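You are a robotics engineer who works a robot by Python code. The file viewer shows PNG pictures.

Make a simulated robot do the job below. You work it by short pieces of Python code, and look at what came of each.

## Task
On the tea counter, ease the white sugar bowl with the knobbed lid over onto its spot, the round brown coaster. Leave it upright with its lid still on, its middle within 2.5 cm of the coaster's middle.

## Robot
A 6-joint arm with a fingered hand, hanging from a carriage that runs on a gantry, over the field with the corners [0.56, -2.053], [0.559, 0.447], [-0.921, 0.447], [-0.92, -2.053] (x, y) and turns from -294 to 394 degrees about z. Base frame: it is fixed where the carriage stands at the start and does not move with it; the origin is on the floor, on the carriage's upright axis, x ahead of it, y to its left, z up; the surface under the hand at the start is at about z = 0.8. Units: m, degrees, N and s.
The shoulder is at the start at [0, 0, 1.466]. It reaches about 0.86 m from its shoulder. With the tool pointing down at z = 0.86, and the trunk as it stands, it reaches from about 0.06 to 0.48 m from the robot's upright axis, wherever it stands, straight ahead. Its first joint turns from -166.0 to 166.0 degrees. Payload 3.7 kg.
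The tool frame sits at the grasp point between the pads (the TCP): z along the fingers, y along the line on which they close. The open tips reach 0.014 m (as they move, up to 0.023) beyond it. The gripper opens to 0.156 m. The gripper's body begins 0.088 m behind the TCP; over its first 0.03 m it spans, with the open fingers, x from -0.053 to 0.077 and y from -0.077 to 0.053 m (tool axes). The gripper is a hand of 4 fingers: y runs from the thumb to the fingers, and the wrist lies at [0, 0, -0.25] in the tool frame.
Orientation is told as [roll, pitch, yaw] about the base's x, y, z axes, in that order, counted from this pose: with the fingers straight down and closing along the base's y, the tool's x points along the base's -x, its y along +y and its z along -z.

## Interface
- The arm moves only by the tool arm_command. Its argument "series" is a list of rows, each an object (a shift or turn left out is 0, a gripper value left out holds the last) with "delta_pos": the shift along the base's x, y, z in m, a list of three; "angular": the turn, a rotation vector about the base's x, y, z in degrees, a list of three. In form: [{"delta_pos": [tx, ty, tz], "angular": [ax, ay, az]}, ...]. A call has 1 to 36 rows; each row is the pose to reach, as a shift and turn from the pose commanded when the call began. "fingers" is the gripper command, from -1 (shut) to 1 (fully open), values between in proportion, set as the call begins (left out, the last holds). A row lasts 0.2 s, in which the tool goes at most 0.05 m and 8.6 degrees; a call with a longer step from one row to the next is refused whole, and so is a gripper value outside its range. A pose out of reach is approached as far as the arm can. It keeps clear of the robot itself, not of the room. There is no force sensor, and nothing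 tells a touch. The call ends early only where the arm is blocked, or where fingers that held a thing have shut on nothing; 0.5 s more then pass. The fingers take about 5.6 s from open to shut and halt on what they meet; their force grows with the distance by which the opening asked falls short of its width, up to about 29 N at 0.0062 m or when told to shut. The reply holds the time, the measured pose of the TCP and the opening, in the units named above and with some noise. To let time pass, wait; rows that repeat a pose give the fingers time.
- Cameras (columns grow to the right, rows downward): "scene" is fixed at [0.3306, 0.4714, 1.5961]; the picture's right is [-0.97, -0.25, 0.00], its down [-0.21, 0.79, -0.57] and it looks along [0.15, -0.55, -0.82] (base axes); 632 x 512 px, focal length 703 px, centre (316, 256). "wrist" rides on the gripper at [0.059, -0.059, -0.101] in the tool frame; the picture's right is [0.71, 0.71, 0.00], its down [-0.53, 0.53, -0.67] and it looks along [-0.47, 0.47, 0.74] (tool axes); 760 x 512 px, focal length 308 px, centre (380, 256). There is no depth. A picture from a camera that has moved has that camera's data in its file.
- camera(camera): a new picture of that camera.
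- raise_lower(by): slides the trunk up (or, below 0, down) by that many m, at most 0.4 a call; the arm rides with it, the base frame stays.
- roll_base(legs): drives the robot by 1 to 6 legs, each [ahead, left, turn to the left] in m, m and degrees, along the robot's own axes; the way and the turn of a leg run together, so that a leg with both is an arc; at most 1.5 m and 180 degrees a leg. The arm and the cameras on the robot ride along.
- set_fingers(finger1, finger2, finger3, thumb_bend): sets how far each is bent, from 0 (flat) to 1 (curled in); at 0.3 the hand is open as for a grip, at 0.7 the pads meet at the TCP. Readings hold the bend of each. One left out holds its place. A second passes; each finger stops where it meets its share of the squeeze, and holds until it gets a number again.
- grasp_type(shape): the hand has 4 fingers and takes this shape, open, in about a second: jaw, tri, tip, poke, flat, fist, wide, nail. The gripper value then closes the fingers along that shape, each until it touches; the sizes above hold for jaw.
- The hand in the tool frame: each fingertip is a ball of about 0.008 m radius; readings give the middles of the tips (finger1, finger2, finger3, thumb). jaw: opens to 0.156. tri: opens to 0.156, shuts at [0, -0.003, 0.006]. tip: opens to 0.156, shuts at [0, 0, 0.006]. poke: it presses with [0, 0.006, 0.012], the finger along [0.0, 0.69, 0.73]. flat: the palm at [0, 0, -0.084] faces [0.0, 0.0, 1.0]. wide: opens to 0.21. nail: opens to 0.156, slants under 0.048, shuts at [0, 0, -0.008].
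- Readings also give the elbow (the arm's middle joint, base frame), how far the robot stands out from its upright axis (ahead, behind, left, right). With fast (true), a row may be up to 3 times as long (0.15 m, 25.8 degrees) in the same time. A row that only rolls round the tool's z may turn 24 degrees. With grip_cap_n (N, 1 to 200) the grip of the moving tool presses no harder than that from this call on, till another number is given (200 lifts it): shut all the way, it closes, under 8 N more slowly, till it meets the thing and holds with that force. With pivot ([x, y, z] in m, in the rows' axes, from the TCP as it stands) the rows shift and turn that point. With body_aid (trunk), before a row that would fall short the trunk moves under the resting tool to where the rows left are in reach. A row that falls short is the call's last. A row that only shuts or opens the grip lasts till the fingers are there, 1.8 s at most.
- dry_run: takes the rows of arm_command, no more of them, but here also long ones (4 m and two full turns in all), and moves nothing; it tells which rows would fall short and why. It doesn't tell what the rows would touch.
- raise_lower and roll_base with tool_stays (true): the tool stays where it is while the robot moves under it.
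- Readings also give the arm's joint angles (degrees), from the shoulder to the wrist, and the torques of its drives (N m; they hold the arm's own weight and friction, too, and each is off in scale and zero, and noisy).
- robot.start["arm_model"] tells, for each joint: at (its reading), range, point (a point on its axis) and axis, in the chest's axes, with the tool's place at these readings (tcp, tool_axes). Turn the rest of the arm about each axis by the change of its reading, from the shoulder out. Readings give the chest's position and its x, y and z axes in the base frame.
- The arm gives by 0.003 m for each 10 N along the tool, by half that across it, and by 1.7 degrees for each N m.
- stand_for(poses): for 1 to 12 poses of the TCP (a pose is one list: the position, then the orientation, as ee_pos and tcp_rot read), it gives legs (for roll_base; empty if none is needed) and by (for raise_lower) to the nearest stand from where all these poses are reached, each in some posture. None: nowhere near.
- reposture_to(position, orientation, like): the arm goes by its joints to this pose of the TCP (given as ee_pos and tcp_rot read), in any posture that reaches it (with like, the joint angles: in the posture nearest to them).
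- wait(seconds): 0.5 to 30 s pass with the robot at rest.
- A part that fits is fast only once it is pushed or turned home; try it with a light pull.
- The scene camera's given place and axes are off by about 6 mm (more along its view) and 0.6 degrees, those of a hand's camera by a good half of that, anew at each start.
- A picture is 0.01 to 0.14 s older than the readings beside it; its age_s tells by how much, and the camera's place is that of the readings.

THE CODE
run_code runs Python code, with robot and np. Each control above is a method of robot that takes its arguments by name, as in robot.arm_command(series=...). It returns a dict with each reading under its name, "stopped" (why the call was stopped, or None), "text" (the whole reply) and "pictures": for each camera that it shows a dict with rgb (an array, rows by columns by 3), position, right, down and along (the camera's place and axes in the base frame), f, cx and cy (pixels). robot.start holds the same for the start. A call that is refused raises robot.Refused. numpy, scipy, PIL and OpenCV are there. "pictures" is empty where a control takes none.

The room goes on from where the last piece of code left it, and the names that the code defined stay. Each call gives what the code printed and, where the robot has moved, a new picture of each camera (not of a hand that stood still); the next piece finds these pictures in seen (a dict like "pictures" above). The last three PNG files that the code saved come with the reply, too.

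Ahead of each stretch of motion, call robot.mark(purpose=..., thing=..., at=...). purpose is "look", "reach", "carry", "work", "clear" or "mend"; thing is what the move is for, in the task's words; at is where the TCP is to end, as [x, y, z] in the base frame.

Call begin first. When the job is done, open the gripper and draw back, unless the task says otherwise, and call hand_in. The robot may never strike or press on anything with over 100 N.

Request:
begin()

```text
The code runs in /workdir/runs/start0.
t: 0.0
ee_pos: [0.4369, -0.0482, 1.0096]
tcp_rot: [0.0, -0.1, 0.0]
opening: 0.1559
shape: jaw
bend: [0.3, 0.3, 0.3, 0.3]
fingertips: [[0.0863, 0.0002, 0.0059], [-0.0008, 0.086, 0.0063], [-0.086, 0.0001, 0.0065], [0.0006, -0.0854, 0.006]]
joint angles: [6.3, 26.7, 0.0, 88.4, 0.0, -115.1, -96.3]
joint torques: [0.2, 14.76, -0.44, 4.83, -0.1, 0.0, -0.06]
elbow: [0.1806, -0.0182, 1.1799]
trunk travel left (down, up): [-0.533, 0.146]
robot x, y, heading: [0.0016, -0.0017, 0.3]
stands out: [0.531, 0.094, 0.094, 0.143]
chest position: [-0.001, 0.0003, 1.4672]
chest axes: [[1.0, 0.0, 0.0], [0.0, 1.0, 0.0], [0.0, 0.0, 1.0]]
at 0 s; pictures: scene, wrist
```

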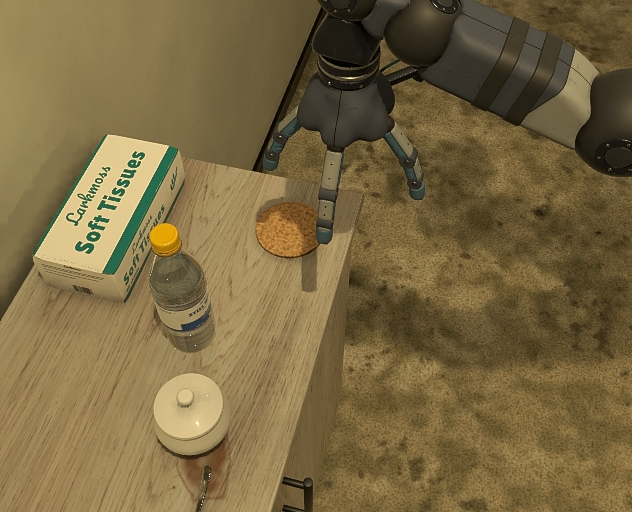

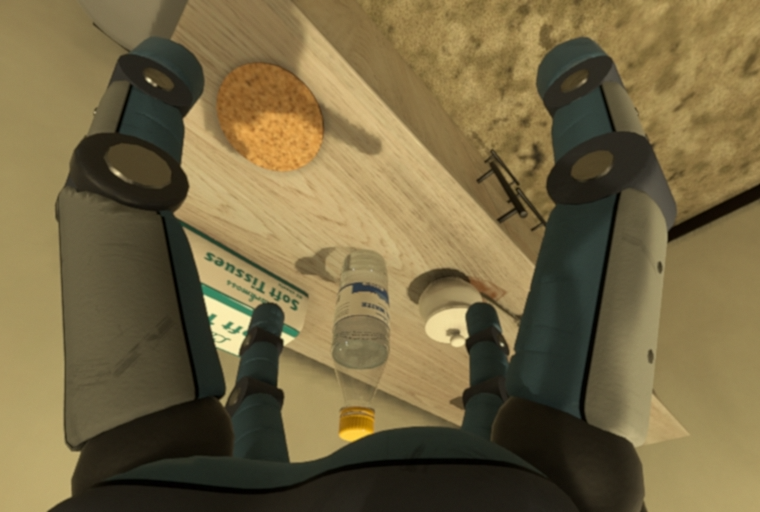

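```python
from PIL import Image
print(robot.start.keys())
print(robot.start['arm_model'])
P=robot.start['pictures']
for k,v in P.items():
    print(k,{a:b for a,b in v.items() if a!='rgb'})
def crop(p,box,s,name):
    im=Image.fromarray(p['rgb']).crop(box)
    im.resize((im.width*s,im.height*s),Image.BICUBIC).save(name)
crop(P['scene'],(120,340,280,512),6,'a.png')
crop(P['wrist'],(390,240,550,380),6,'b.png')
crop(P['scene'],(130,180,350,370),5,'c.png')
```

```text
dict_keys(['stopped', 'text', 't', 'ee_pos', 'tcp_rot', 'opening', 'shape', 'bend', 'fingertips', 'joint angles', 'joint torques', 'elbow', 'trunk travel left (down, up)', 'robot x, y, heading', 'stands out', 'chest position', 'chest axes', 'pictures', 'arm_model'])
{'at': [6.26, 26.67, 0.0, 88.45, 0.01, -115.12, -96.27], 'range': [[-164.0, 164.0], [-66.0, 124.0], [0.0, 0.0], [2.0, 147.0], [-84.0, 84.0], [-115.0, 115.0], [-172.0, 172.0]], 'point': [[0.0, 0.0, 0.0984], [0.0, 0.0, 0.0], [0.0454, -0.005, -0.091], [0.1826, -0.02, -0.2875], [0.3706, -0.0406, -0.2376], [0.4365, -0.0479, -0.2065], [0.4365, -0.0479, -0.2765]], 'axis': [[0.0, 0.0, -1.0], [-0.109, -0.994, 0.0], [0.0, 0.0, 0.0], [-0.109, -0.994, 0.0], [0.422, -0.0463, -0.9054], [-0.1091, -0.994, -0.0001], [0.0, 0.0001, -1.0]], 'slides': [False, False, False, False, False, False, False], 'tcp': [0.4365, -0.0479, -0.4569], 'tool_axes': [[-1.0, -0.0001, 0.0], [-0.0001, 1.0, 0.0001], [0.0, 0.0001, -1.0]]}
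scene {'position': array([0.3306, 0.4714, 1.5961]), 'right': array([-0.9672, -0.254 ,  0.    ]), 'down': array([-0.2082,  0.7928, -0.5728]), 'along': array([ 0.1455, -0.554 , -0.8197]), 'f': 703.4, 'cx': 316.0, 'cy': 256.0, 'age_s': 0.043}
wrist {'position': array([ 0.3769, -0.1069,  1.1093]), 'right': array([-0.7073,  0.7069,  0.0014]), 'down': array([0.5269, 0.5257, 0.6679]), 'along': array([ 0.4715,  0.4731, -0.7443]), 'f': 308.5, 'cx': 380.0, 'cy': 256.0, 'age_s': 0.028}
at 0 s; pictures: a.png, b.png, c.png
```

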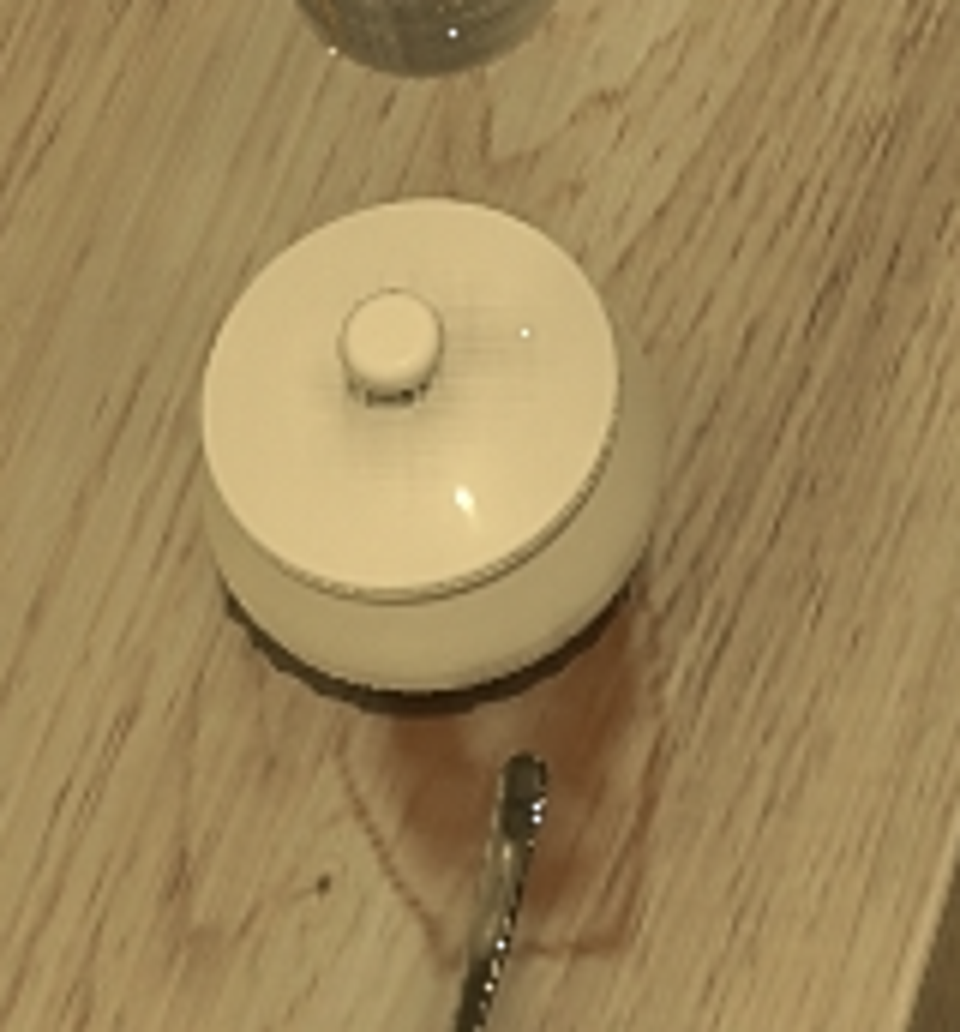

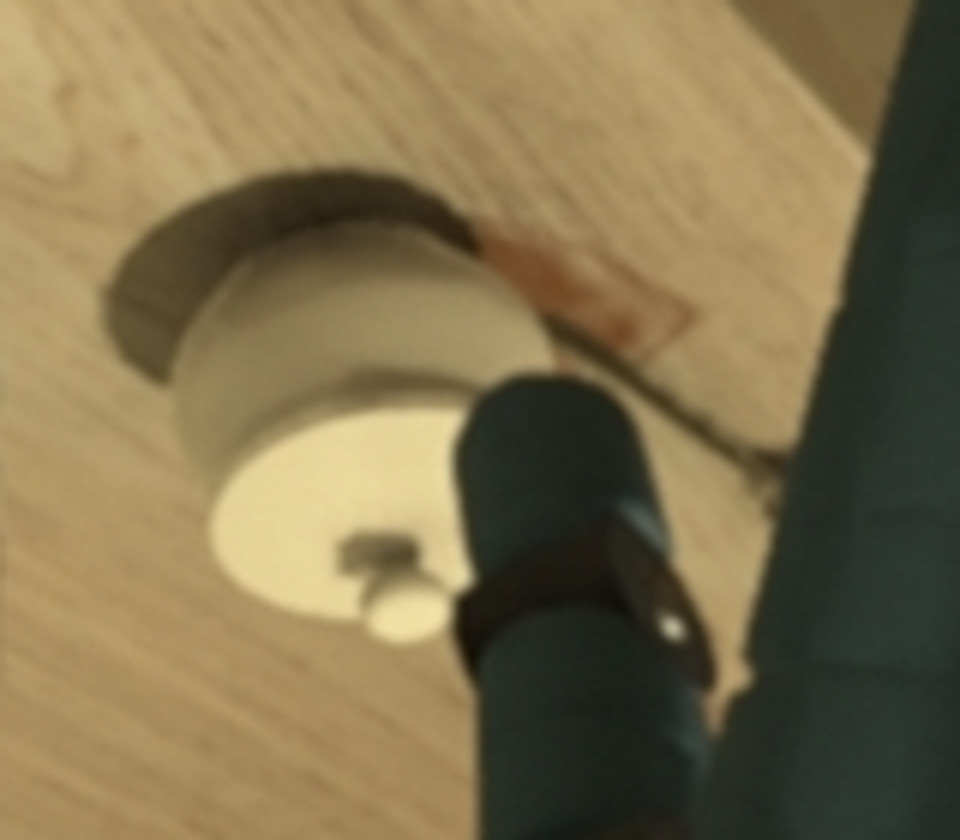

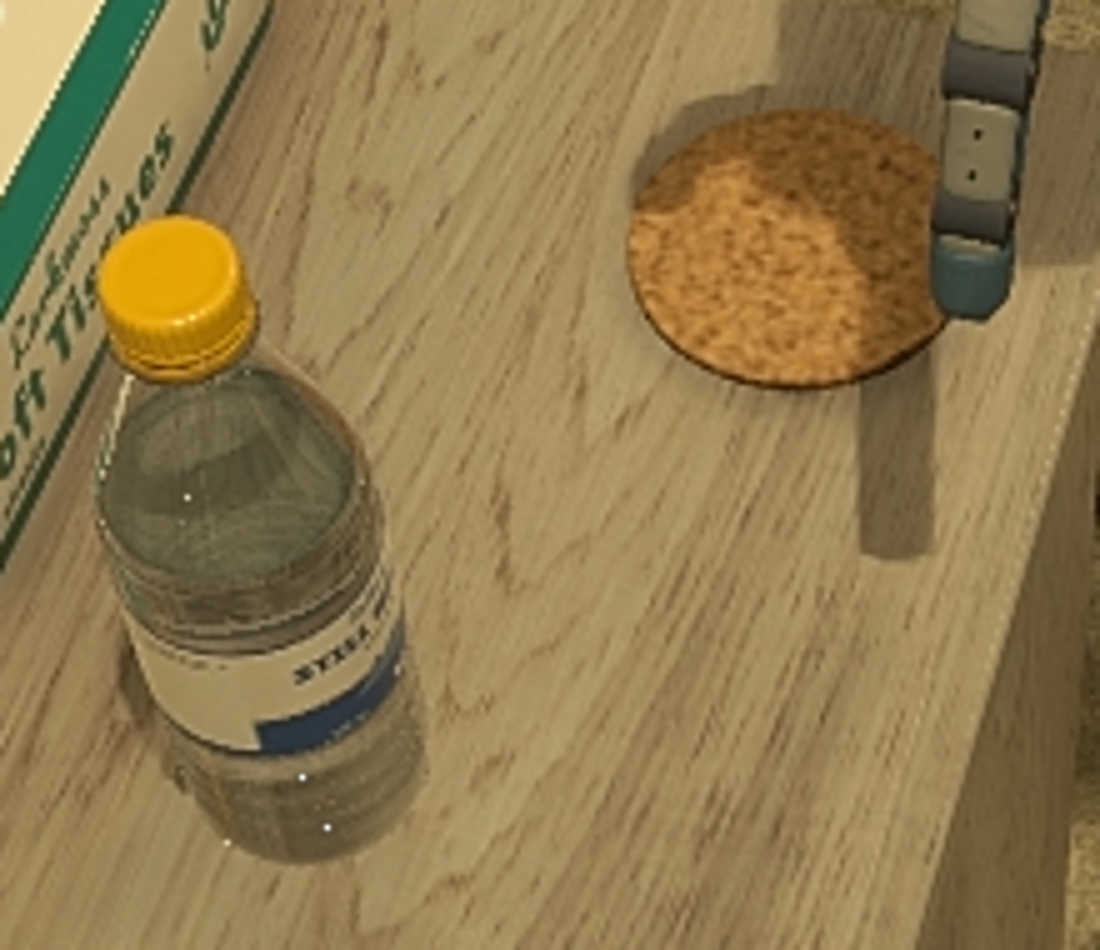

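```python
def ray(p,u,v):
    d=p['along']+p['right']*(u-p['cx'])/p['f']+p['down']*(v-p['cy'])/p['f']
    return np.array(p['position']),d/np.linalg.norm(d)
def onz(p,u,v,z):
    o,d=ray(p,u,v); return o+d*(z-o[2])/d[2]
def tri(*rs):
    A=np.zeros((3,3));b=np.zeros(3)
    for o,d in rs:
        M=np.eye(3)-np.outer(d,d);A+=M;b+=M@o
    x=np.linalg.solve(A,b)
    return x,[np.linalg.norm(np.cross(x-o,d)) for o,d in rs]
def proj(p,X):
    X=np.asarray(X)-p['position'];z=X@p['along']
    return np.stack([p['cx']+p['f']*(X@p['right'])/z,p['cy']+p['f']*(X@p['down'])/z],-1)
np.set_printoptions(precision=4,suppress=True)
S,W=P['scene'],P['wrist']
print('knob',tri(ray(S,185.3,396.3),ray(W,458,342)))
print('coaster',tri(ray(S,290,229.2),ray(W,271,118)))
print('cap',tri(ray(S,164,233.6),ray(W,356,431)))
for uv in [(363,194),(272,511),(185,159),(207,467),(200,511),(125,302),(185,180),(192,335)]:
    print(uv,onz(S,*uv,0.8))
for uv in [(297,3),(532,263),(688,435),(520,318),(362,265)]:
    print(uv,onz(W,*uv,0.8))
tips=np.array(robot.start['fingertips'])*[-1,1,-1]+robot.start['ee_pos']
print(proj(S,tips),proj(W,tips))
crop(W,(200,40,350,190),6,'a.png')
crop(W,(290,230,560,460),4,'b.png')
crop(S,(240,100,440,280),5,'c.png')
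```

```text
knob (array([0.5474, 0.2069, 0.8897]), [np.float64(0.002184050915644772), np.float64(0.002184050915644907)])
coaster (array([ 0.5234, -0.11  ,  0.7905]), [np.float64(0.0018068586703305495), np.float64(0.001806858670330753)])
cap (array([0.5967, 0.0861, 1.01  ]), [np.float64(0.0021809818476748524), np.float64(0.0021809818476749825)])
(363, 194) [ 0.4333 -0.1919  0.8   ]
(272, 511) [0.4317 0.2771 0.8   ]
(185, 159) [ 0.7114 -0.1907  0.8   ]
(207, 467) [0.5176 0.2491 0.8   ]
(200, 511) [0.5085 0.2973 0.8   ]
(125, 302) [0.697  0.0691 0.8   ]
(185, 180) [ 0.6963 -0.1509  0.8   ]
(192, 335) [0.5941 0.093  0.8   ]
(297, 3) [ 0.4319 -0.1424  0.8   ]
(532, 263) [0.4342 0.2469 0.8   ]
(688, 435) [0.4388 1.1846 0.8   ]
(520, 318) [0.507  0.3496 0.8   ]
(362, 265) [0.6022 0.0839 0.8   ]
[[418.0181 186.5727]
 [322.2091 230.8685]
 [268.5962 157.5547]
 [359.2669 119.507 ]] [[577.0796  80.7849]
 [483.6442 321.3854]
 [271.4051 320.8029]
 [179.7875  81.0469]]
at 0 s; pictures: a.png, b.png, c.png
```

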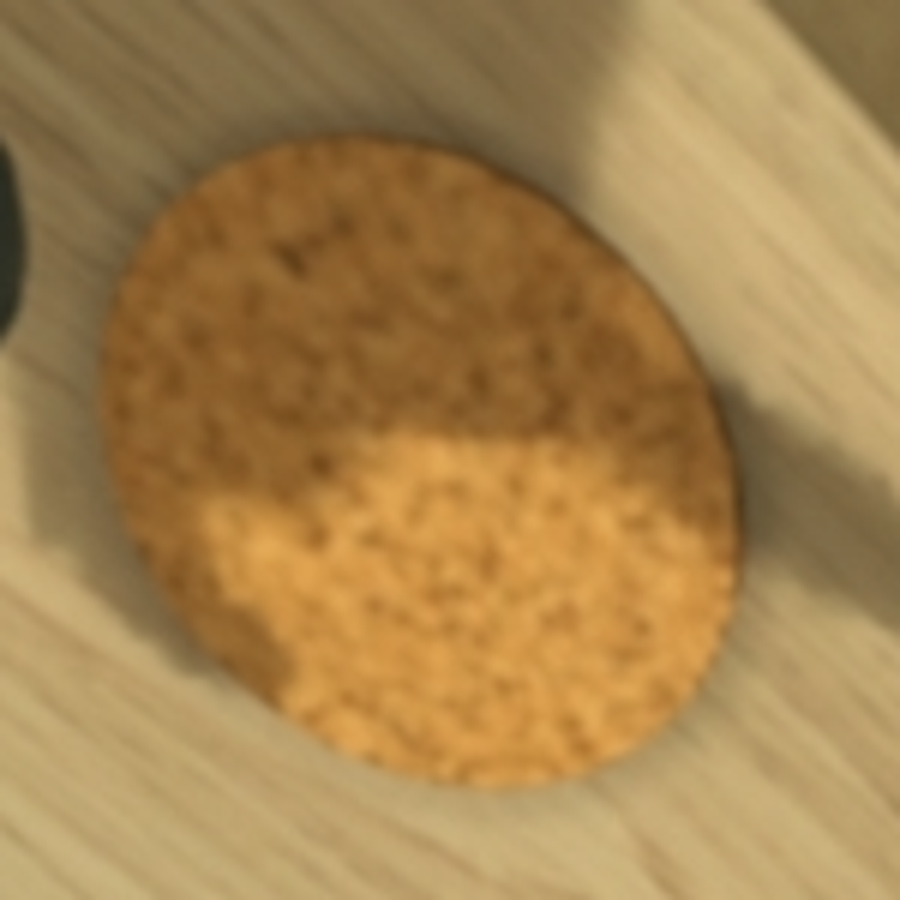

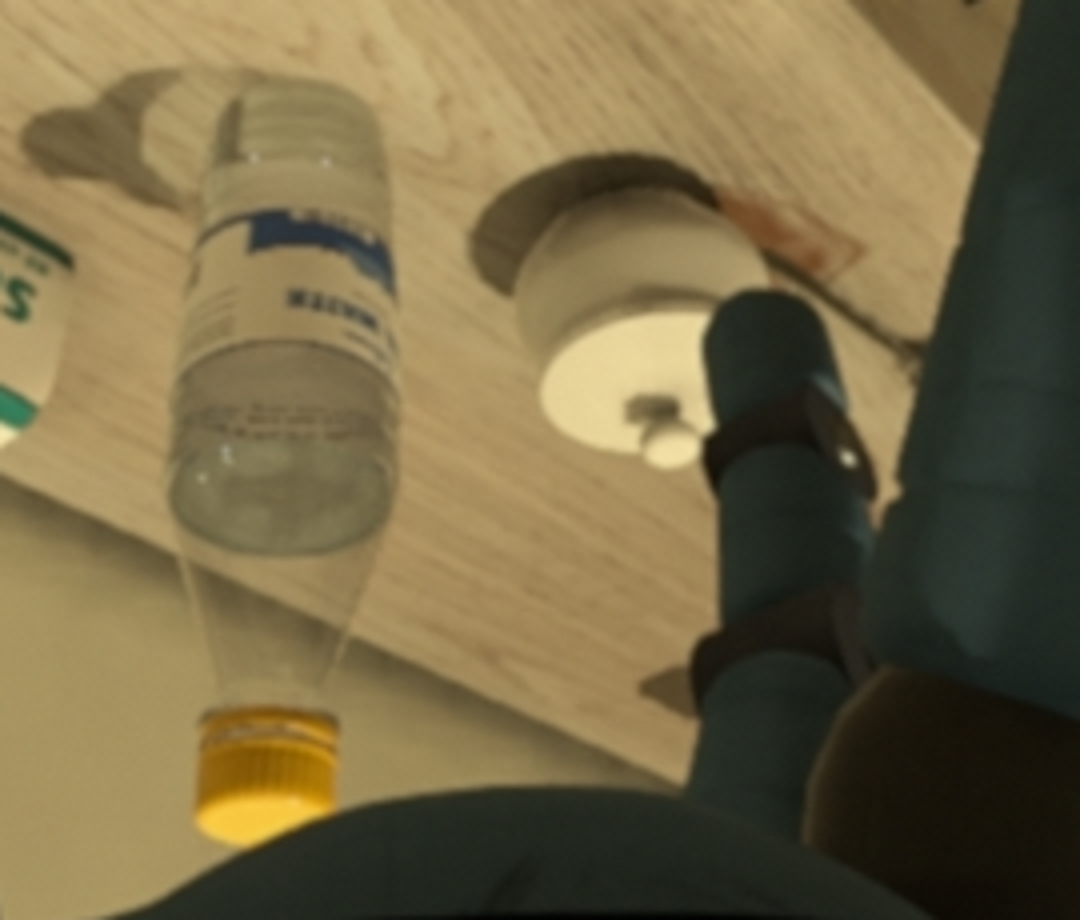

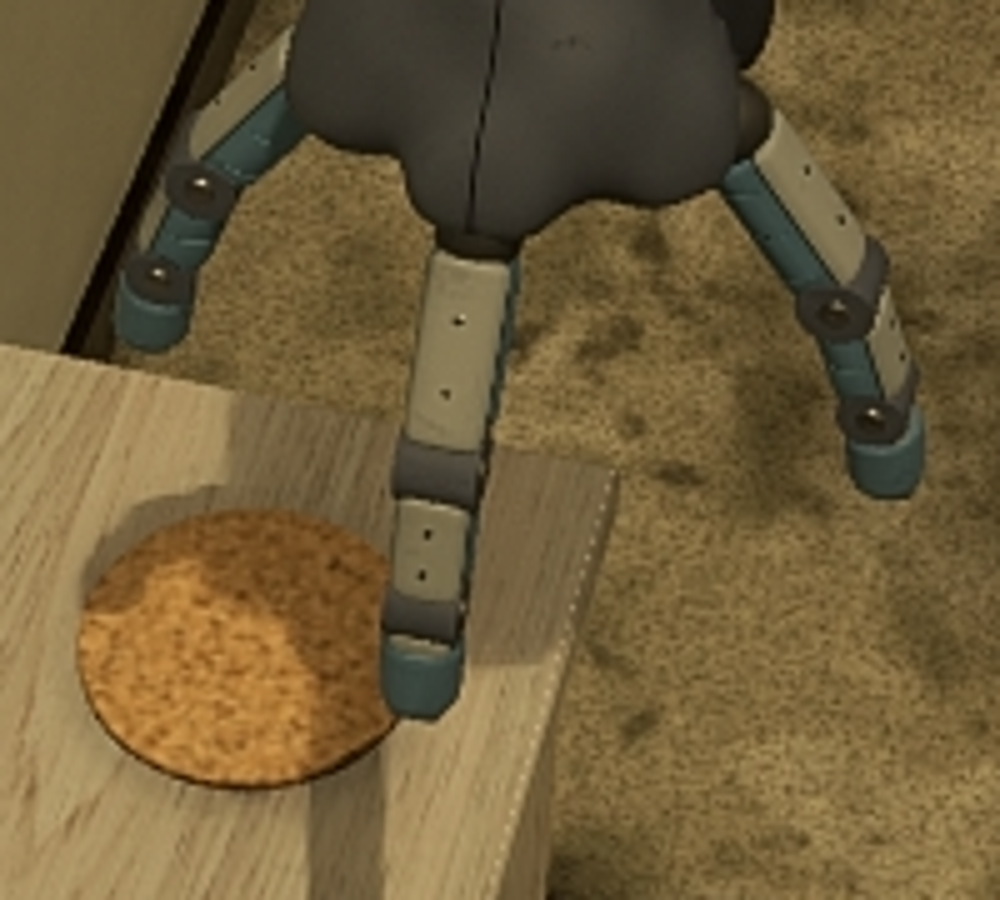

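```python
from scipy.optimize import least_squares
def fitcirc(p,pts,z):
    X=np.array([onz(p,u,v,z)[:2] for u,v in pts])
    r=least_squares(lambda q:np.linalg.norm(X-q[:2],axis=1)-q[2],[*X.mean(0),0.04])
    return r.x,np.abs(r.fun).max()
def un(pts,x0,y0,s): return [(x0+u/s,y0+v/s) for u,v in pts]
lidS=un([(430,197),(203,400),(618,375),(390,590),(560,252),(262,270),(560,515),(250,525)],120,340,6)
lidW=un([(212,525),(240,465),(320,418),(420,403),(250,590),(340,620)],390,240,6)
for z in (0.855,0.865,0.875): print('lid',z,fitcirc(S,lidS,z),fitcirc(W,lidW,z))
belS=un([(668,460),(640,570),(540,665),(420,693),(300,655),(215,555)],120,340,6)
for z in (0.825,0.835): print('belly',z,fitcirc(S,belS,z))
cW=un([(350,135),(100,370),(738,520),(510,788),(170,205),(620,258),(210,660),(680,710)],200,40,6)
cS=un([(628,245),(810,108),(795,383),(690,138),(680,345),(910,350),(920,140)],130,180,5)
for z in (0.795,0.80,0.805): print('coaster',z,fitcirc(S,cS,z),fitcirc(W,cW,z))
print(robot.stand_for(poses=[[0.547,0.205,0.83,0,0,-20],[0.547,0.205,0.97,0,0,-20],[0.46,0.08,0.87,0,0,-20],[0.52,-0.11,0.835,0,0,-20],[0.52,-0.11,0.97,0,0,-20]])['text'])
p0=np.array(robot.start['ee_pos']); B=np.array([0.135,0.07,0])
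rows=[{'delta_pos':list(np.array(q)-B-p0),'angular':[0,0,-20]} for q in [(0.547,0.205,0.975),(0.547,0.205,0.828),(0.46,0.08,0.87),(0.52,-0.11,0.83),(0.52,-0.11,0.98)]]
print(robot.dry_run(series=rows)['text'])
```

```text
lid 0.855 (array([0.5487, 0.2033, 0.0385]), np.float64(0.0009138190454957978)) (array([0.5564, 0.2226, 0.0427]), np.float64(0.0005757278268015559))
lid 0.865 (array([0.5458, 0.2069, 0.038 ]), np.float64(0.0009014884689899846)) (array([0.5494, 0.2097, 0.0411]), np.float64(0.0005530881199833637))
lid 0.875 (array([0.5428, 0.2105, 0.0375]), np.float64(0.0008891578921205803)) (array([0.5423, 0.1967, 0.0394]), np.float64(0.0005304484135085843))
belly 0.825 (array([0.546 , 0.2064, 0.044 ]), np.float64(0.0008931700298570946))
belly 0.835 (array([0.5433, 0.2098, 0.0434]), np.float64(0.0008815869663188619))
coaster 0.795 (array([ 0.5207, -0.1078,  0.0496]), np.float64(0.0007562113228349182)) (array([ 0.5274, -0.1076,  0.0513]), np.float64(0.0005195590080914053))
coaster 0.8 (array([ 0.5196, -0.1041,  0.0493]), np.float64(0.0007514914918039656)) (array([ 0.525 , -0.1076,  0.0505]), np.float64(0.0005112936721169206))
coaster 0.805 (array([ 0.5184, -0.1005,  0.049 ]), np.float64(0.0007467716607520714)) (array([ 0.5226, -0.1076,  0.0497]), np.float64(0.0005030283363958304))
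legs: [[0.225, 0.075, 0.0]]
by: 0.0
every row is in reach
fingertips at the last pose, as now bent (base frame): [[0.304, -0.15, 0.974], [0.414, -0.099, 0.974], [0.465, -0.209, 0.974], [0.355, -0.26, 0.974]]
at 0 s; pictures: scene, wrist
```

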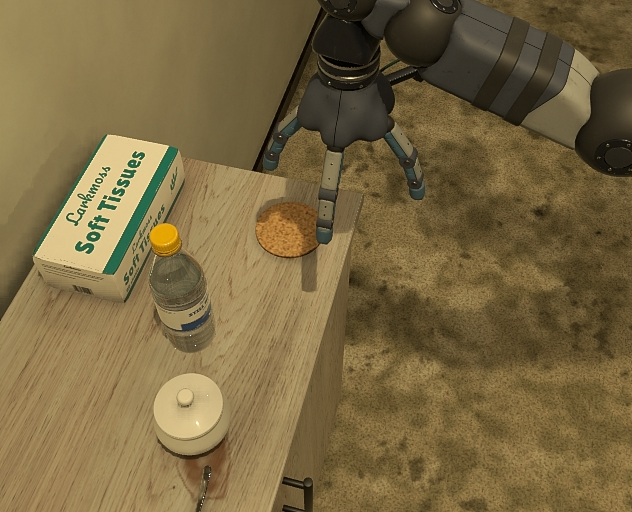

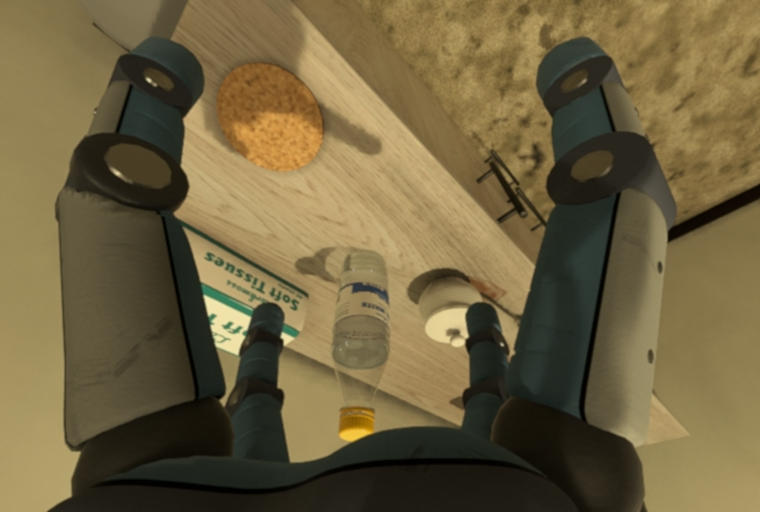

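```python
from scipy.interpolate import CubicSpline
def path(pts,n,yaw=0):
    pts=np.array(pts,float)
    d=np.r_[0,np.cumsum(np.linalg.norm(np.diff(pts,axis=0),axis=1))]
    cs=CubicSpline(d,pts,bc_type='natural')
    t=np.arange(1,n+1)/n; s=t*t*(3-2*t)
    return [{'delta_pos':[float(x) for x in cs(a*d[-1])-pts[0]],'angular':[0,0,float(yaw*a)]} for a in s]
robot.mark(purpose='reach',thing='white sugar bowl',at=[0.546,0.206,0.832])
r=robot.arm_command(series=path([p0,(0.402,0.148,0.975)],8,-20),fingers=0.6)
print(r['text']); P1=r['pictures']; print(P1.keys())
```

```text
t: 2.1
ee_pos: [0.4017, 0.1488, 0.9754]
tcp_rot: [-0.2, -0.2, -19.8]
opening: 0.1236
shape: jaw
bend: [0.38, 0.38, 0.38, 0.39]
fingertips: [[0.0701, 0.0001, 0.0074], [0.0005, 0.0702, 0.007], [-0.07, -0.0002, 0.0066], [-0.0002, -0.0697, 0.0064]]
joint angles: [-20.4, 23.4, 0.0, 86.4, -0.6, -109.8, -49.2]
joint torques: [0.07, 13.68, -0.41, 5.27, -0.03, -0.06, -0.05]
elbow: [0.158, 0.0591, 1.1683]
joints allow a turn about the tool's z of: [220.0, -120.0]
trunk travel left (down, up): [-0.533, 0.146]
robot x, y, heading: [0.0016, -0.0017, 0.3]
stands out: [0.485, 0.094, 0.234, 0.094]
chest position: [-0.001, 0.0003, 1.4672]
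chest axes: [[1.0, 0.0, 0.0], [0.0, 1.0, 0.0], [0.0, 0.0, 1.0]]
dict_keys([])
at 2 s; pictures: scene, wrist
```

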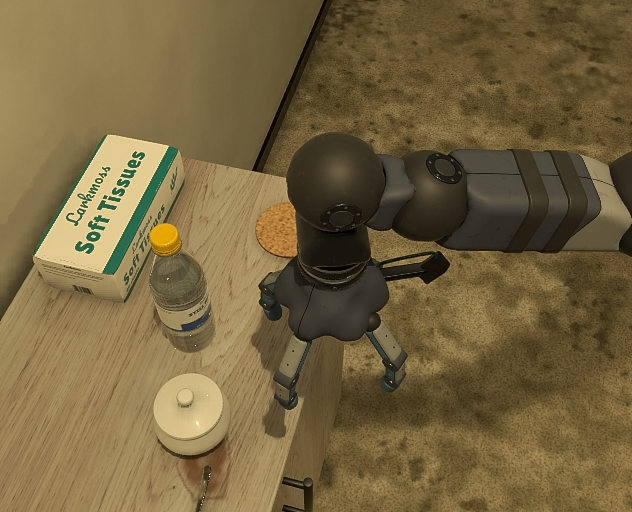

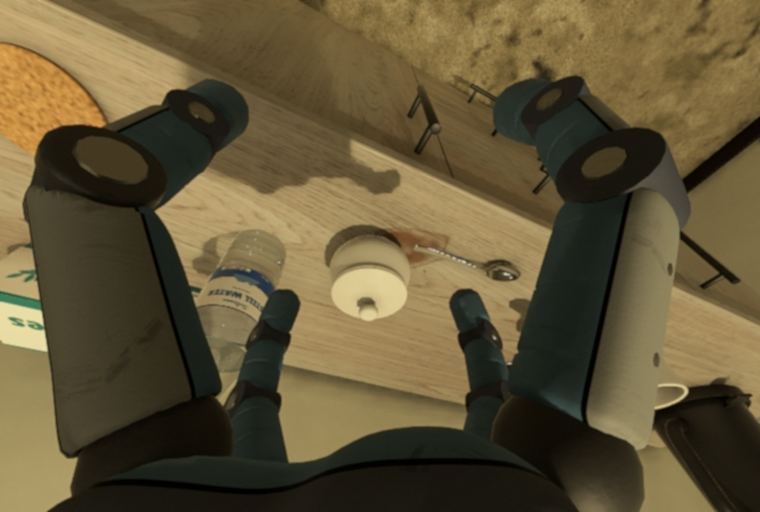

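```python
W1=seen['wrist'];S1=seen['scene']
crop(W1,(310,210,460,335),7,'a.png')
print('knob',tri(ray(W1,368,313),ray(W,458,342)),tri(ray(W1,368,313),ray(S,185.3,396.3)))
print('spoon end',tri(ray(W1,415,247),ray(S,207.5,466.5)))
print(onz(W1,502,270,0.8))
```

```text
knob (array([0.5489, 0.2055, 0.8911]), [np.float64(7.544973559820994e-05), np.float64(7.544973559794683e-05)]) (array([0.5464, 0.2065, 0.8912]), [np.float64(0.002217022934735066), np.float64(0.0022170229347350436)])
spoon end (array([0.5173, 0.2489, 0.8035]), [np.float64(0.0010084396736352163), np.float64(0.0010084396736350471)])
[0.5073 0.3674 0.8   ]
at 2 s; pictures: a.png
```

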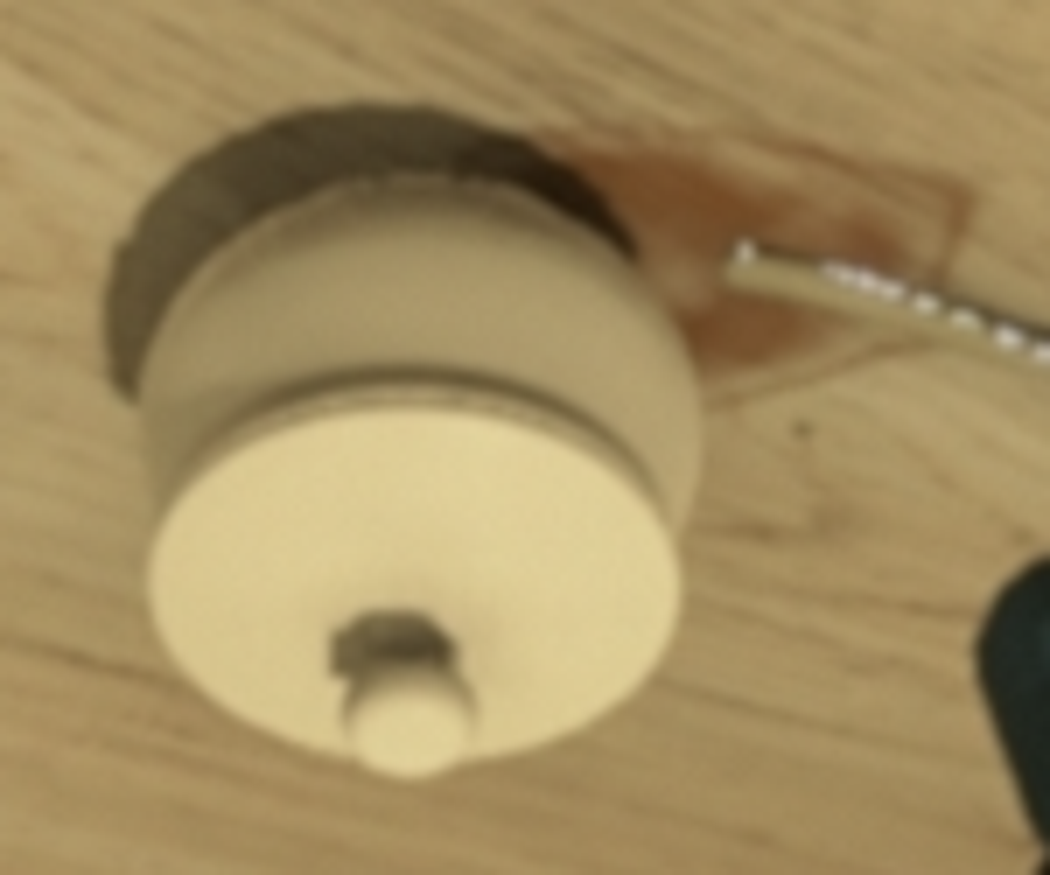

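```python
sil1=un([(140,420),(703,430),(420,172),(210,255),(630,260),(160,335),(682,335),(310,195),(530,190),(150,500),(690,510)],310,210,7)
lid1=un([(150,585),(680,590),(410,405),(230,455),(600,460),(230,708),(590,715)],310,210,7)
for z in (0.86,0.865,0.87): print(z,fitcirc(W1,lid1,z))
c=np.array([0.548,0.205])
for z in np.arange(0.80,0.865,0.005):
    print(round(z,3),min(np.linalg.norm(onz(W1,u,v,z)[:2]-c) for u,v in sil1).round(4))
r=robot.roll_base(legs=[[0.144,0.057,0]])
print(r['text'])
```

```text
0.86 (array([0.558 , 0.2098, 0.0401]), np.float64(0.0004042817992788439))
0.865 (array([0.5527, 0.2076, 0.0392]), np.float64(0.00039493640325447693))
0.87 (array([0.5473, 0.2054, 0.0383]), np.float64(0.0003855910070926366))
0.8 0.0237
0.805 0.0276
0.81 0.0314
0.815 0.0348
0.82 0.0382
0.825 0.0412
0.83 0.0421
0.835 0.043
0.84 0.0426
0.845 0.0416
0.85 0.0401
0.855 0.0392
0.86 0.0391
t: 3.7
ee_pos: [0.5437, 0.2053, 0.976]
tcp_rot: [-0.2, -0.1, -19.9]
opening: 0.1237
shape: jaw
bend: [0.38, 0.38, 0.38, 0.39]
fingertips: [[0.0701, 0.0001, 0.0074], [0.0005, 0.0702, 0.007], [-0.07, -0.0002, 0.0066], [-0.0002, -0.0697, 0.0064]]
joint angles: [-20.4, 23.3, 0.0, 86.4, -0.4, -109.8, -49.5]
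joint torques: [0.12, 13.61, -0.24, 5.28, -0.08, 0.05, -0.02]
elbow: [0.2976, 0.1136, 1.1695]
trunk travel left (down, up): [-0.533, 0.146]
robot x, y, heading: [0.1412, 0.0559, -0.3]
stands out: [0.485, 0.094, 0.233, 0.094]
chest position: [0.1428, 0.057, 1.4664]
chest axes: [[1.0, -0.0017, 0.0], [0.0017, 1.0, 0.0], [0.0, 0.0, 1.0]]
at 4 s; pictures: scene, wrist
```

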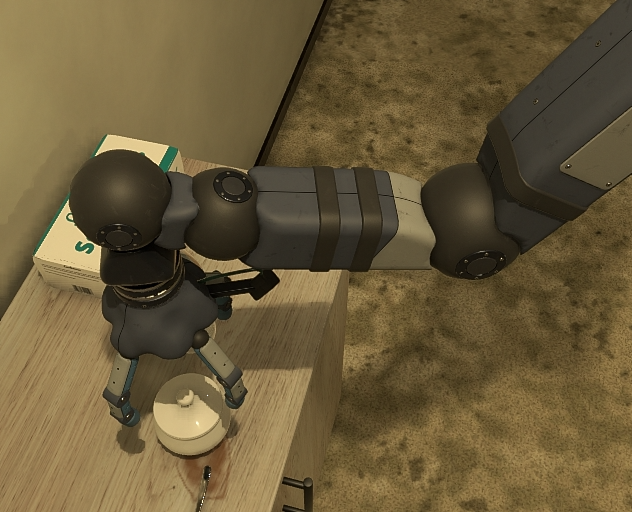

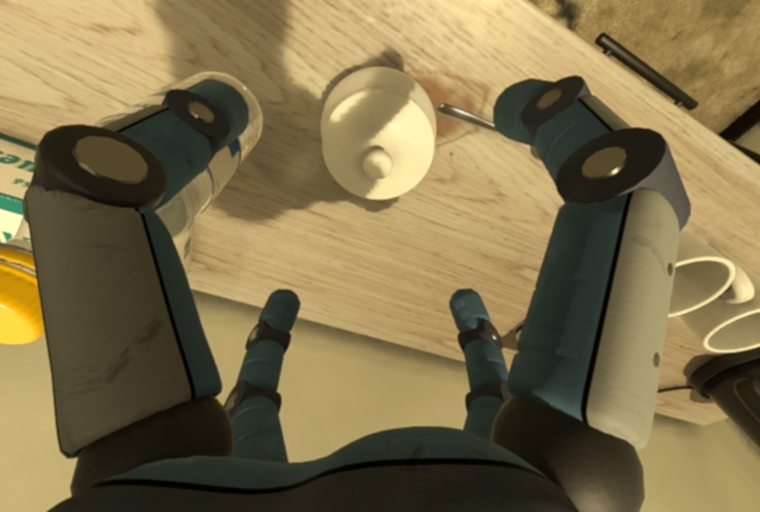

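```python
W2=seen['wrist'];S2=seen['scene']
crop(W2,(305,50,475,215),6,'a.png')
print('knob',tri(ray(W1,368.5,315),ray(W,458,342),ray(W2,377,166)))
print('spoon end',tri(ray(W1,414.5,248),ray(W2,440,107)))
print(onz(W2,377,166,0.89))
```

```text
knob (array([0.5495, 0.2059, 0.8917]), [np.float64(0.0010963623318249838), np.float64(0.0010047686487920427), np.float64(0.00033619208885825536)])
spoon end (array([0.5185, 0.2475, 0.8056]), [np.float64(0.0002449575664552184), np.float64(0.0002449575664552972)])
[0.5504 0.2059 0.89  ]
at 4 s; pictures: a.png
```

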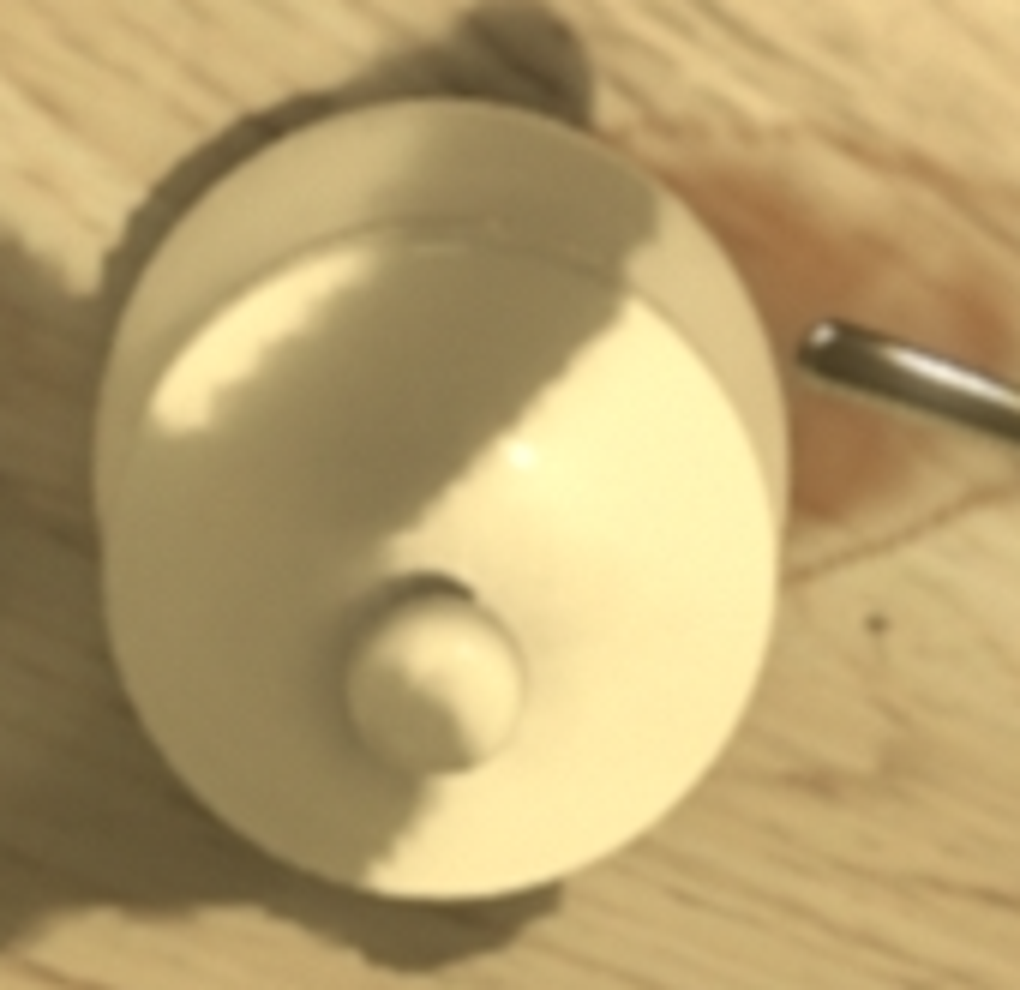

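```python
print('speck',tri(ray(W1,424.7,271.6),ray(W2,451.2,154)),tri(ray(W1,424.7,271.6),ray(W2,451.2,154),ray(S,174,487.3)))
cur=np.array(r['ee_pos']); G=np.array([0.548,0.2055,0.833])
robot.mark(purpose='reach',thing='white sugar bowl',at=list(G))
r=robot.arm_command(series=path([cur,G],8))
print(r['text'])
```

```text
speck (array([0.5489, 0.2795, 0.8026]), [np.float64(0.0002522587086361253), np.float64(0.000252258708636251)]) (array([0.5476, 0.2798, 0.8023]), [np.float64(0.0012178791154009146), np.float64(0.00150750845407849), np.float64(0.0026588007569857295)])
t: 5.7
ee_pos: [0.5502, 0.2052, 0.8329]
tcp_rot: [-0.1, -0.1, -19.9]
opening: 0.1237
shape: jaw
bend: [0.38, 0.38, 0.38, 0.39]
fingertips: [[0.0701, 0.0001, 0.0074], [0.0005, 0.0702, 0.007], [-0.07, -0.0002, 0.0066], [-0.0002, -0.0697, 0.0064]]
joint angles: [-20.3, 26.4, 0.0, 50.2, 0.6, -76.7, -50.4]
joint torques: [-0.01, 13.98, -0.41, 4.76, -0.01, -0.1, -0.05]
elbow: [0.315, 0.1184, 1.1768]
joints allow a turn about the tool's z of: [220.0, -120.0]
trunk travel left (down, up): [-0.533, 0.146]
robot x, y, heading: [0.1417, 0.0561, -0.3]
stands out: [0.49, 0.094, 0.233, 0.094]
chest position: [0.1432, 0.0572, 1.4664]
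chest axes: [[1.0, -0.0017, 0.0], [0.0017, 1.0, 0.0], [0.0, 0.0, 1.0]]
at 6 s; pictures: scene, wrist
```

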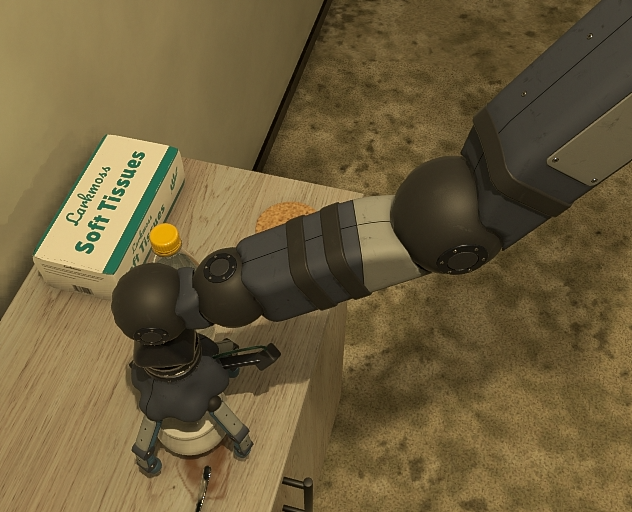

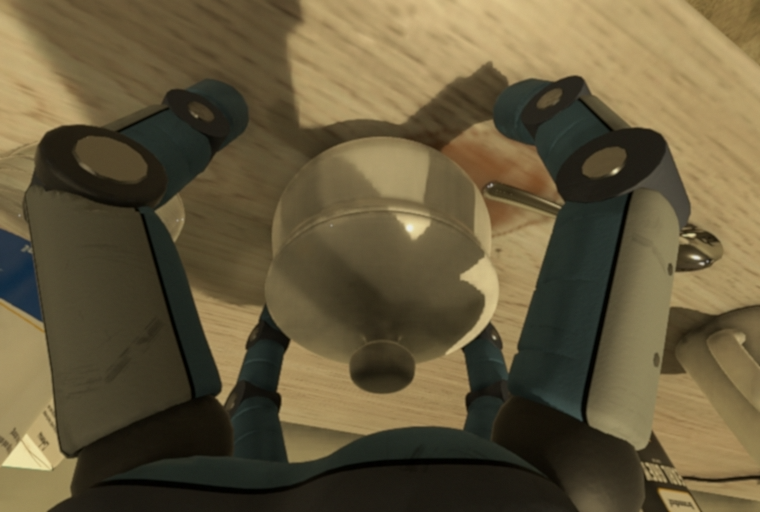

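```python
W3=seen['wrist']
for z in (0.865,0.87): print(z,fitcirc(W3,[(265,292),(499,295),(382,211),(320,356),(445,356)],z))
print(tri(ray(W3,382,368),ray(W2,377.5,164.5),ray(W1,368.5,313)))
r=robot.arm_command(series=[{'delta_pos':[0,0,0]}],fingers=-1,grip_cap_n=15)
print(r['text'])
```

```text
0.865 (array([0.5502, 0.2066, 0.0402]), np.float64(0.0005942851756140094))
0.87 (array([0.5445, 0.2039, 0.0372]), np.float64(0.0005504588320733583))
(array([0.5505, 0.2066, 0.888 ]), [np.float64(0.0010941369635367566), np.float64(0.00044112168079836516), np.float64(0.0014239105585507695)])
t: 9.0
ee_pos: [0.5476, 0.2057, 0.8308]
tcp_rot: [-0.2, -0.1, -19.9]
opening: 0.0769
shape: jaw
bend: [0.49, 0.47, 0.51, 0.51]
fingertips: [[0.0484, -0.0002, 0.0061], [0.0003, 0.0521, 0.0059], [-0.0459, -0.0005, 0.0056], [0.0009, -0.0431, 0.006]]
joint angles: [-20.4, 26.4, 0.0, 50.1, 0.6, -76.5, -50.5]
joint torques: [0.17, 15.9, -0.18, 5.11, -0.07, 0.01, -0.01]
elbow: [0.315, 0.1184, 1.1768]
joints allow a turn about the tool's z of: [220.0, -120.0]
trunk travel left (down, up): [-0.533, 0.146]
robot x, y, heading: [0.1417, 0.0561, -0.3]
stands out: [0.483, 0.094, 0.229, 0.094]
chest position: [0.1432, 0.0572, 1.4664]
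chest axes: [[1.0, -0.0017, -0.0001], [0.0017, 1.0, 0.0], [0.0001, 0.0, 1.0]]
at 9 s; pictures: scene, wrist
```

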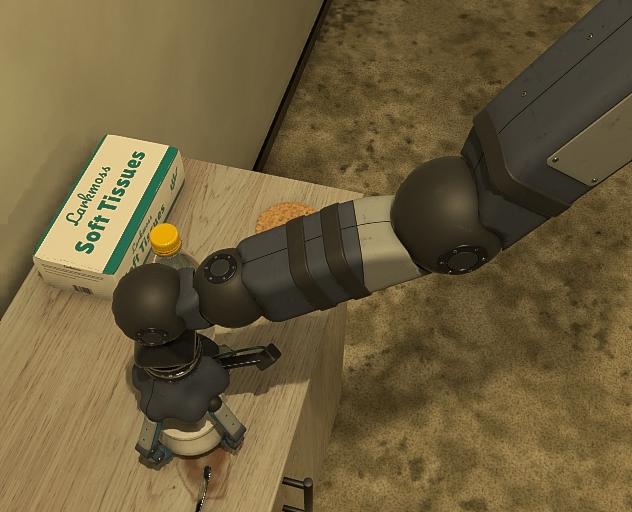

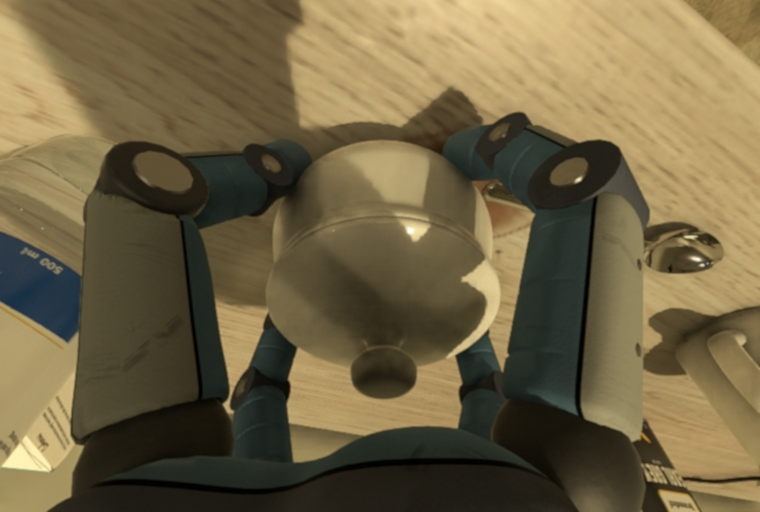

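```python
W4=seen['wrist']; rg=r
robot.mark(purpose='carry',thing='white sugar bowl',at=[0.522,-0.109,0.836])
L=G+np.array([-0.004,0,0.04])
r=robot.arm_command(series=path([G,L],5))
print(r['text'])
```

```text
t: 10.4
ee_pos: [0.5445, 0.2048, 0.8719]
tcp_rot: [-0.1, -0.1, -19.9]
opening: 0.0768
shape: jaw
bend: [0.49, 0.47, 0.51, 0.51]
fingertips: [[0.0484, -0.0002, 0.0061], [0.0003, 0.0521, 0.0059], [-0.0459, -0.0005, 0.0056], [0.0009, -0.0431, 0.006]]
joint angles: [-20.9, 23.0, 0.0, 64.8, 2.9, -87.9, -52.2]
joint torques: [-0.01, 15.45, -0.41, 5.44, 0.01, 0.11, -0.08]
elbow: [0.2999, 0.1181, 1.1681]
joints allow a turn about the tool's z of: [230.0, -130.0]
trunk travel left (down, up): [-0.533, 0.146]
robot x, y, heading: [0.1417, 0.0561, -0.3]
stands out: [0.48, 0.094, 0.229, 0.094]
chest position: [0.1432, 0.0572, 1.4664]
chest axes: [[1.0, -0.0017, -0.0001], [0.0017, 1.0, 0.0], [0.0001, 0.0, 1.0]]
at 10 s; pictures: scene, wrist
```

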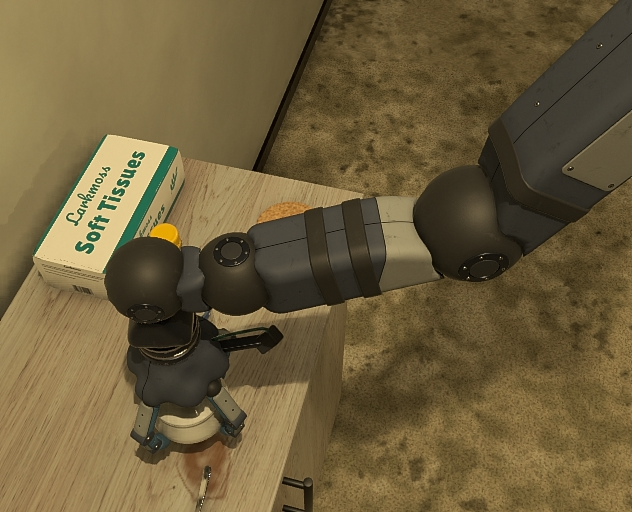

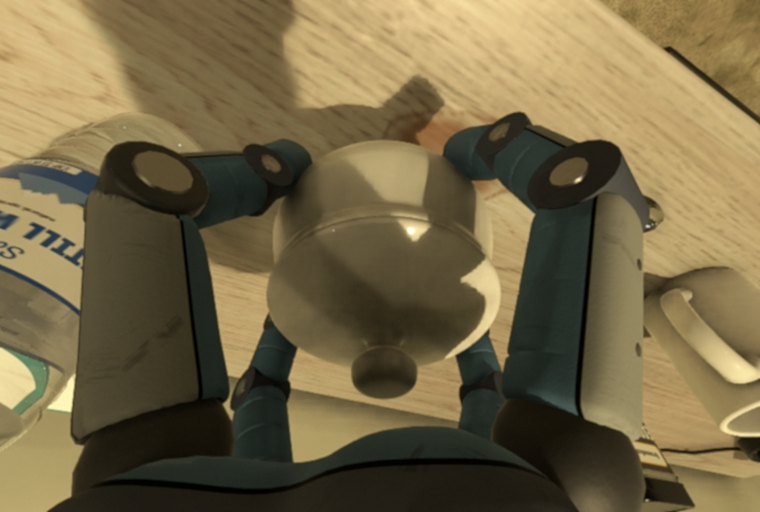

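```python
A=np.array([0.522,-0.109,0.858])
rows=path([L,(0.485,0.168,0.873),(0.458,0.09,0.873),(0.475,-0.02,0.872),A],18)
bot=np.array([0.598,0.085]); cl=[]
for row in rows:
    q=(L+row['delta_pos'])[:2]
    cl.append(min([np.linalg.norm(q+0.075*np.array([np.cos(a),np.sin(a)])-bot)-0.034-0.012 for a in np.radians([-20,70,160,250])]+[np.linalg.norm(q-bot)-0.034-0.055]))
print(np.round(cl,3))
d=robot.dry_run(series=rows); print(d['text'])
if min(cl)>0.02 and 'every row is in reach' in d['text']:
    r=robot.arm_command(series=rows); print(r['text'])
```

```text
[0.043 0.043 0.037 0.031 0.026 0.021 0.02  0.026 0.041 0.059 0.059 0.057
 0.06  0.066 0.073 0.08  0.085 0.087]
every row is in reach
fingertips at the last pose, as now bent (base frame): [[0.477, -0.093, 0.851], [0.54, -0.06, 0.851], [0.566, -0.126, 0.851], [0.508, -0.149, 0.851]]
at 10 s; pictures: scene, wrist
```

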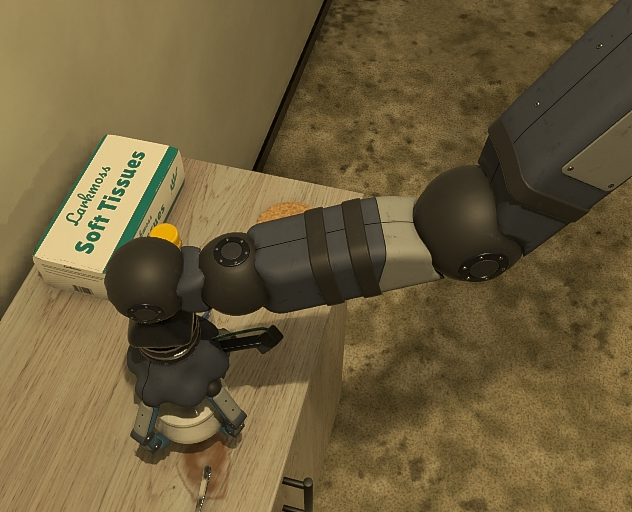

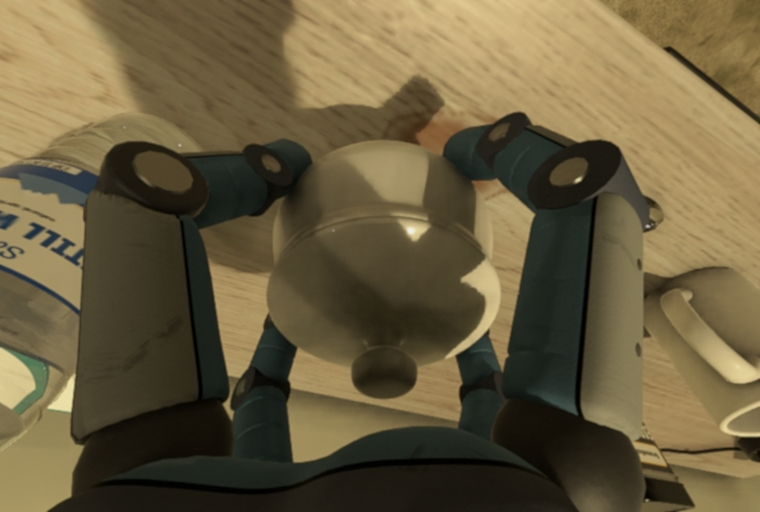

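```python
rows=path([L,(0.478,0.174,0.873),(0.452,0.095,0.873),(0.473,-0.02,0.872),A],18)
cl=[]
for row in rows:
    q=(L+row['delta_pos'])[:2]
    cl.append(min([np.linalg.norm(q+0.075*np.array([np.cos(a),np.sin(a)])-bot)-0.034-0.012 for a in np.radians([-20,70,160,250])]+[np.linalg.norm(q-bot)-0.034-0.055]))
print(np.round(cl,3))
d=robot.dry_run(series=rows); print(d['text'])
if min(cl)>0.02 and 'every row is in reach' in d['text']:
    r=robot.arm_command(series=rows); print(r['text'])
```

```text
[0.044 0.045 0.041 0.037 0.035 0.031 0.028 0.031 0.043 0.06  0.062 0.059
 0.061 0.066 0.073 0.08  0.085 0.087]
every row is in reach
fingertips at the last pose, as now bent (base frame): [[0.477, -0.093, 0.851], [0.54, -0.06, 0.851], [0.566, -0.126, 0.851], [0.508, -0.149, 0.851]]
t: 14.5
ee_pos: [0.5223, -0.1086, 0.8569]
tcp_rot: [-0.1, -0.1, -19.9]
opening: 0.0768
shape: jaw
bend: [0.49, 0.47, 0.51, 0.51]
fingertips: [[0.0484, -0.0002, 0.0061], [0.0003, 0.0521, 0.0059], [-0.0461, 0.0, 0.0058], [0.0009, -0.0431, 0.006]]
joint angles: [23.1, 20.5, 0.0, 65.5, 1.9, -86.0, -95.2]
joint torques: [-0.24, 14.27, -0.37, 5.82, -0.02, 0.01, -0.09]
elbow: [0.2849, -0.0027, 1.1628]
joints allow a turn about the tool's z of: [270.0, -80.0]
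trunk travel left (down, up): [-0.533, 0.146]
robot x, y, heading: [0.1417, 0.0561, -0.3]
stands out: [0.458, 0.094, 0.094, 0.244]
chest position: [0.1432, 0.0573, 1.4664]
chest axes: [[1.0, -0.0017, -0.0001], [0.0017, 1.0, 0.0], [0.0001, 0.0, 1.0]]
at 14 s; pictures: scene, wrist
```

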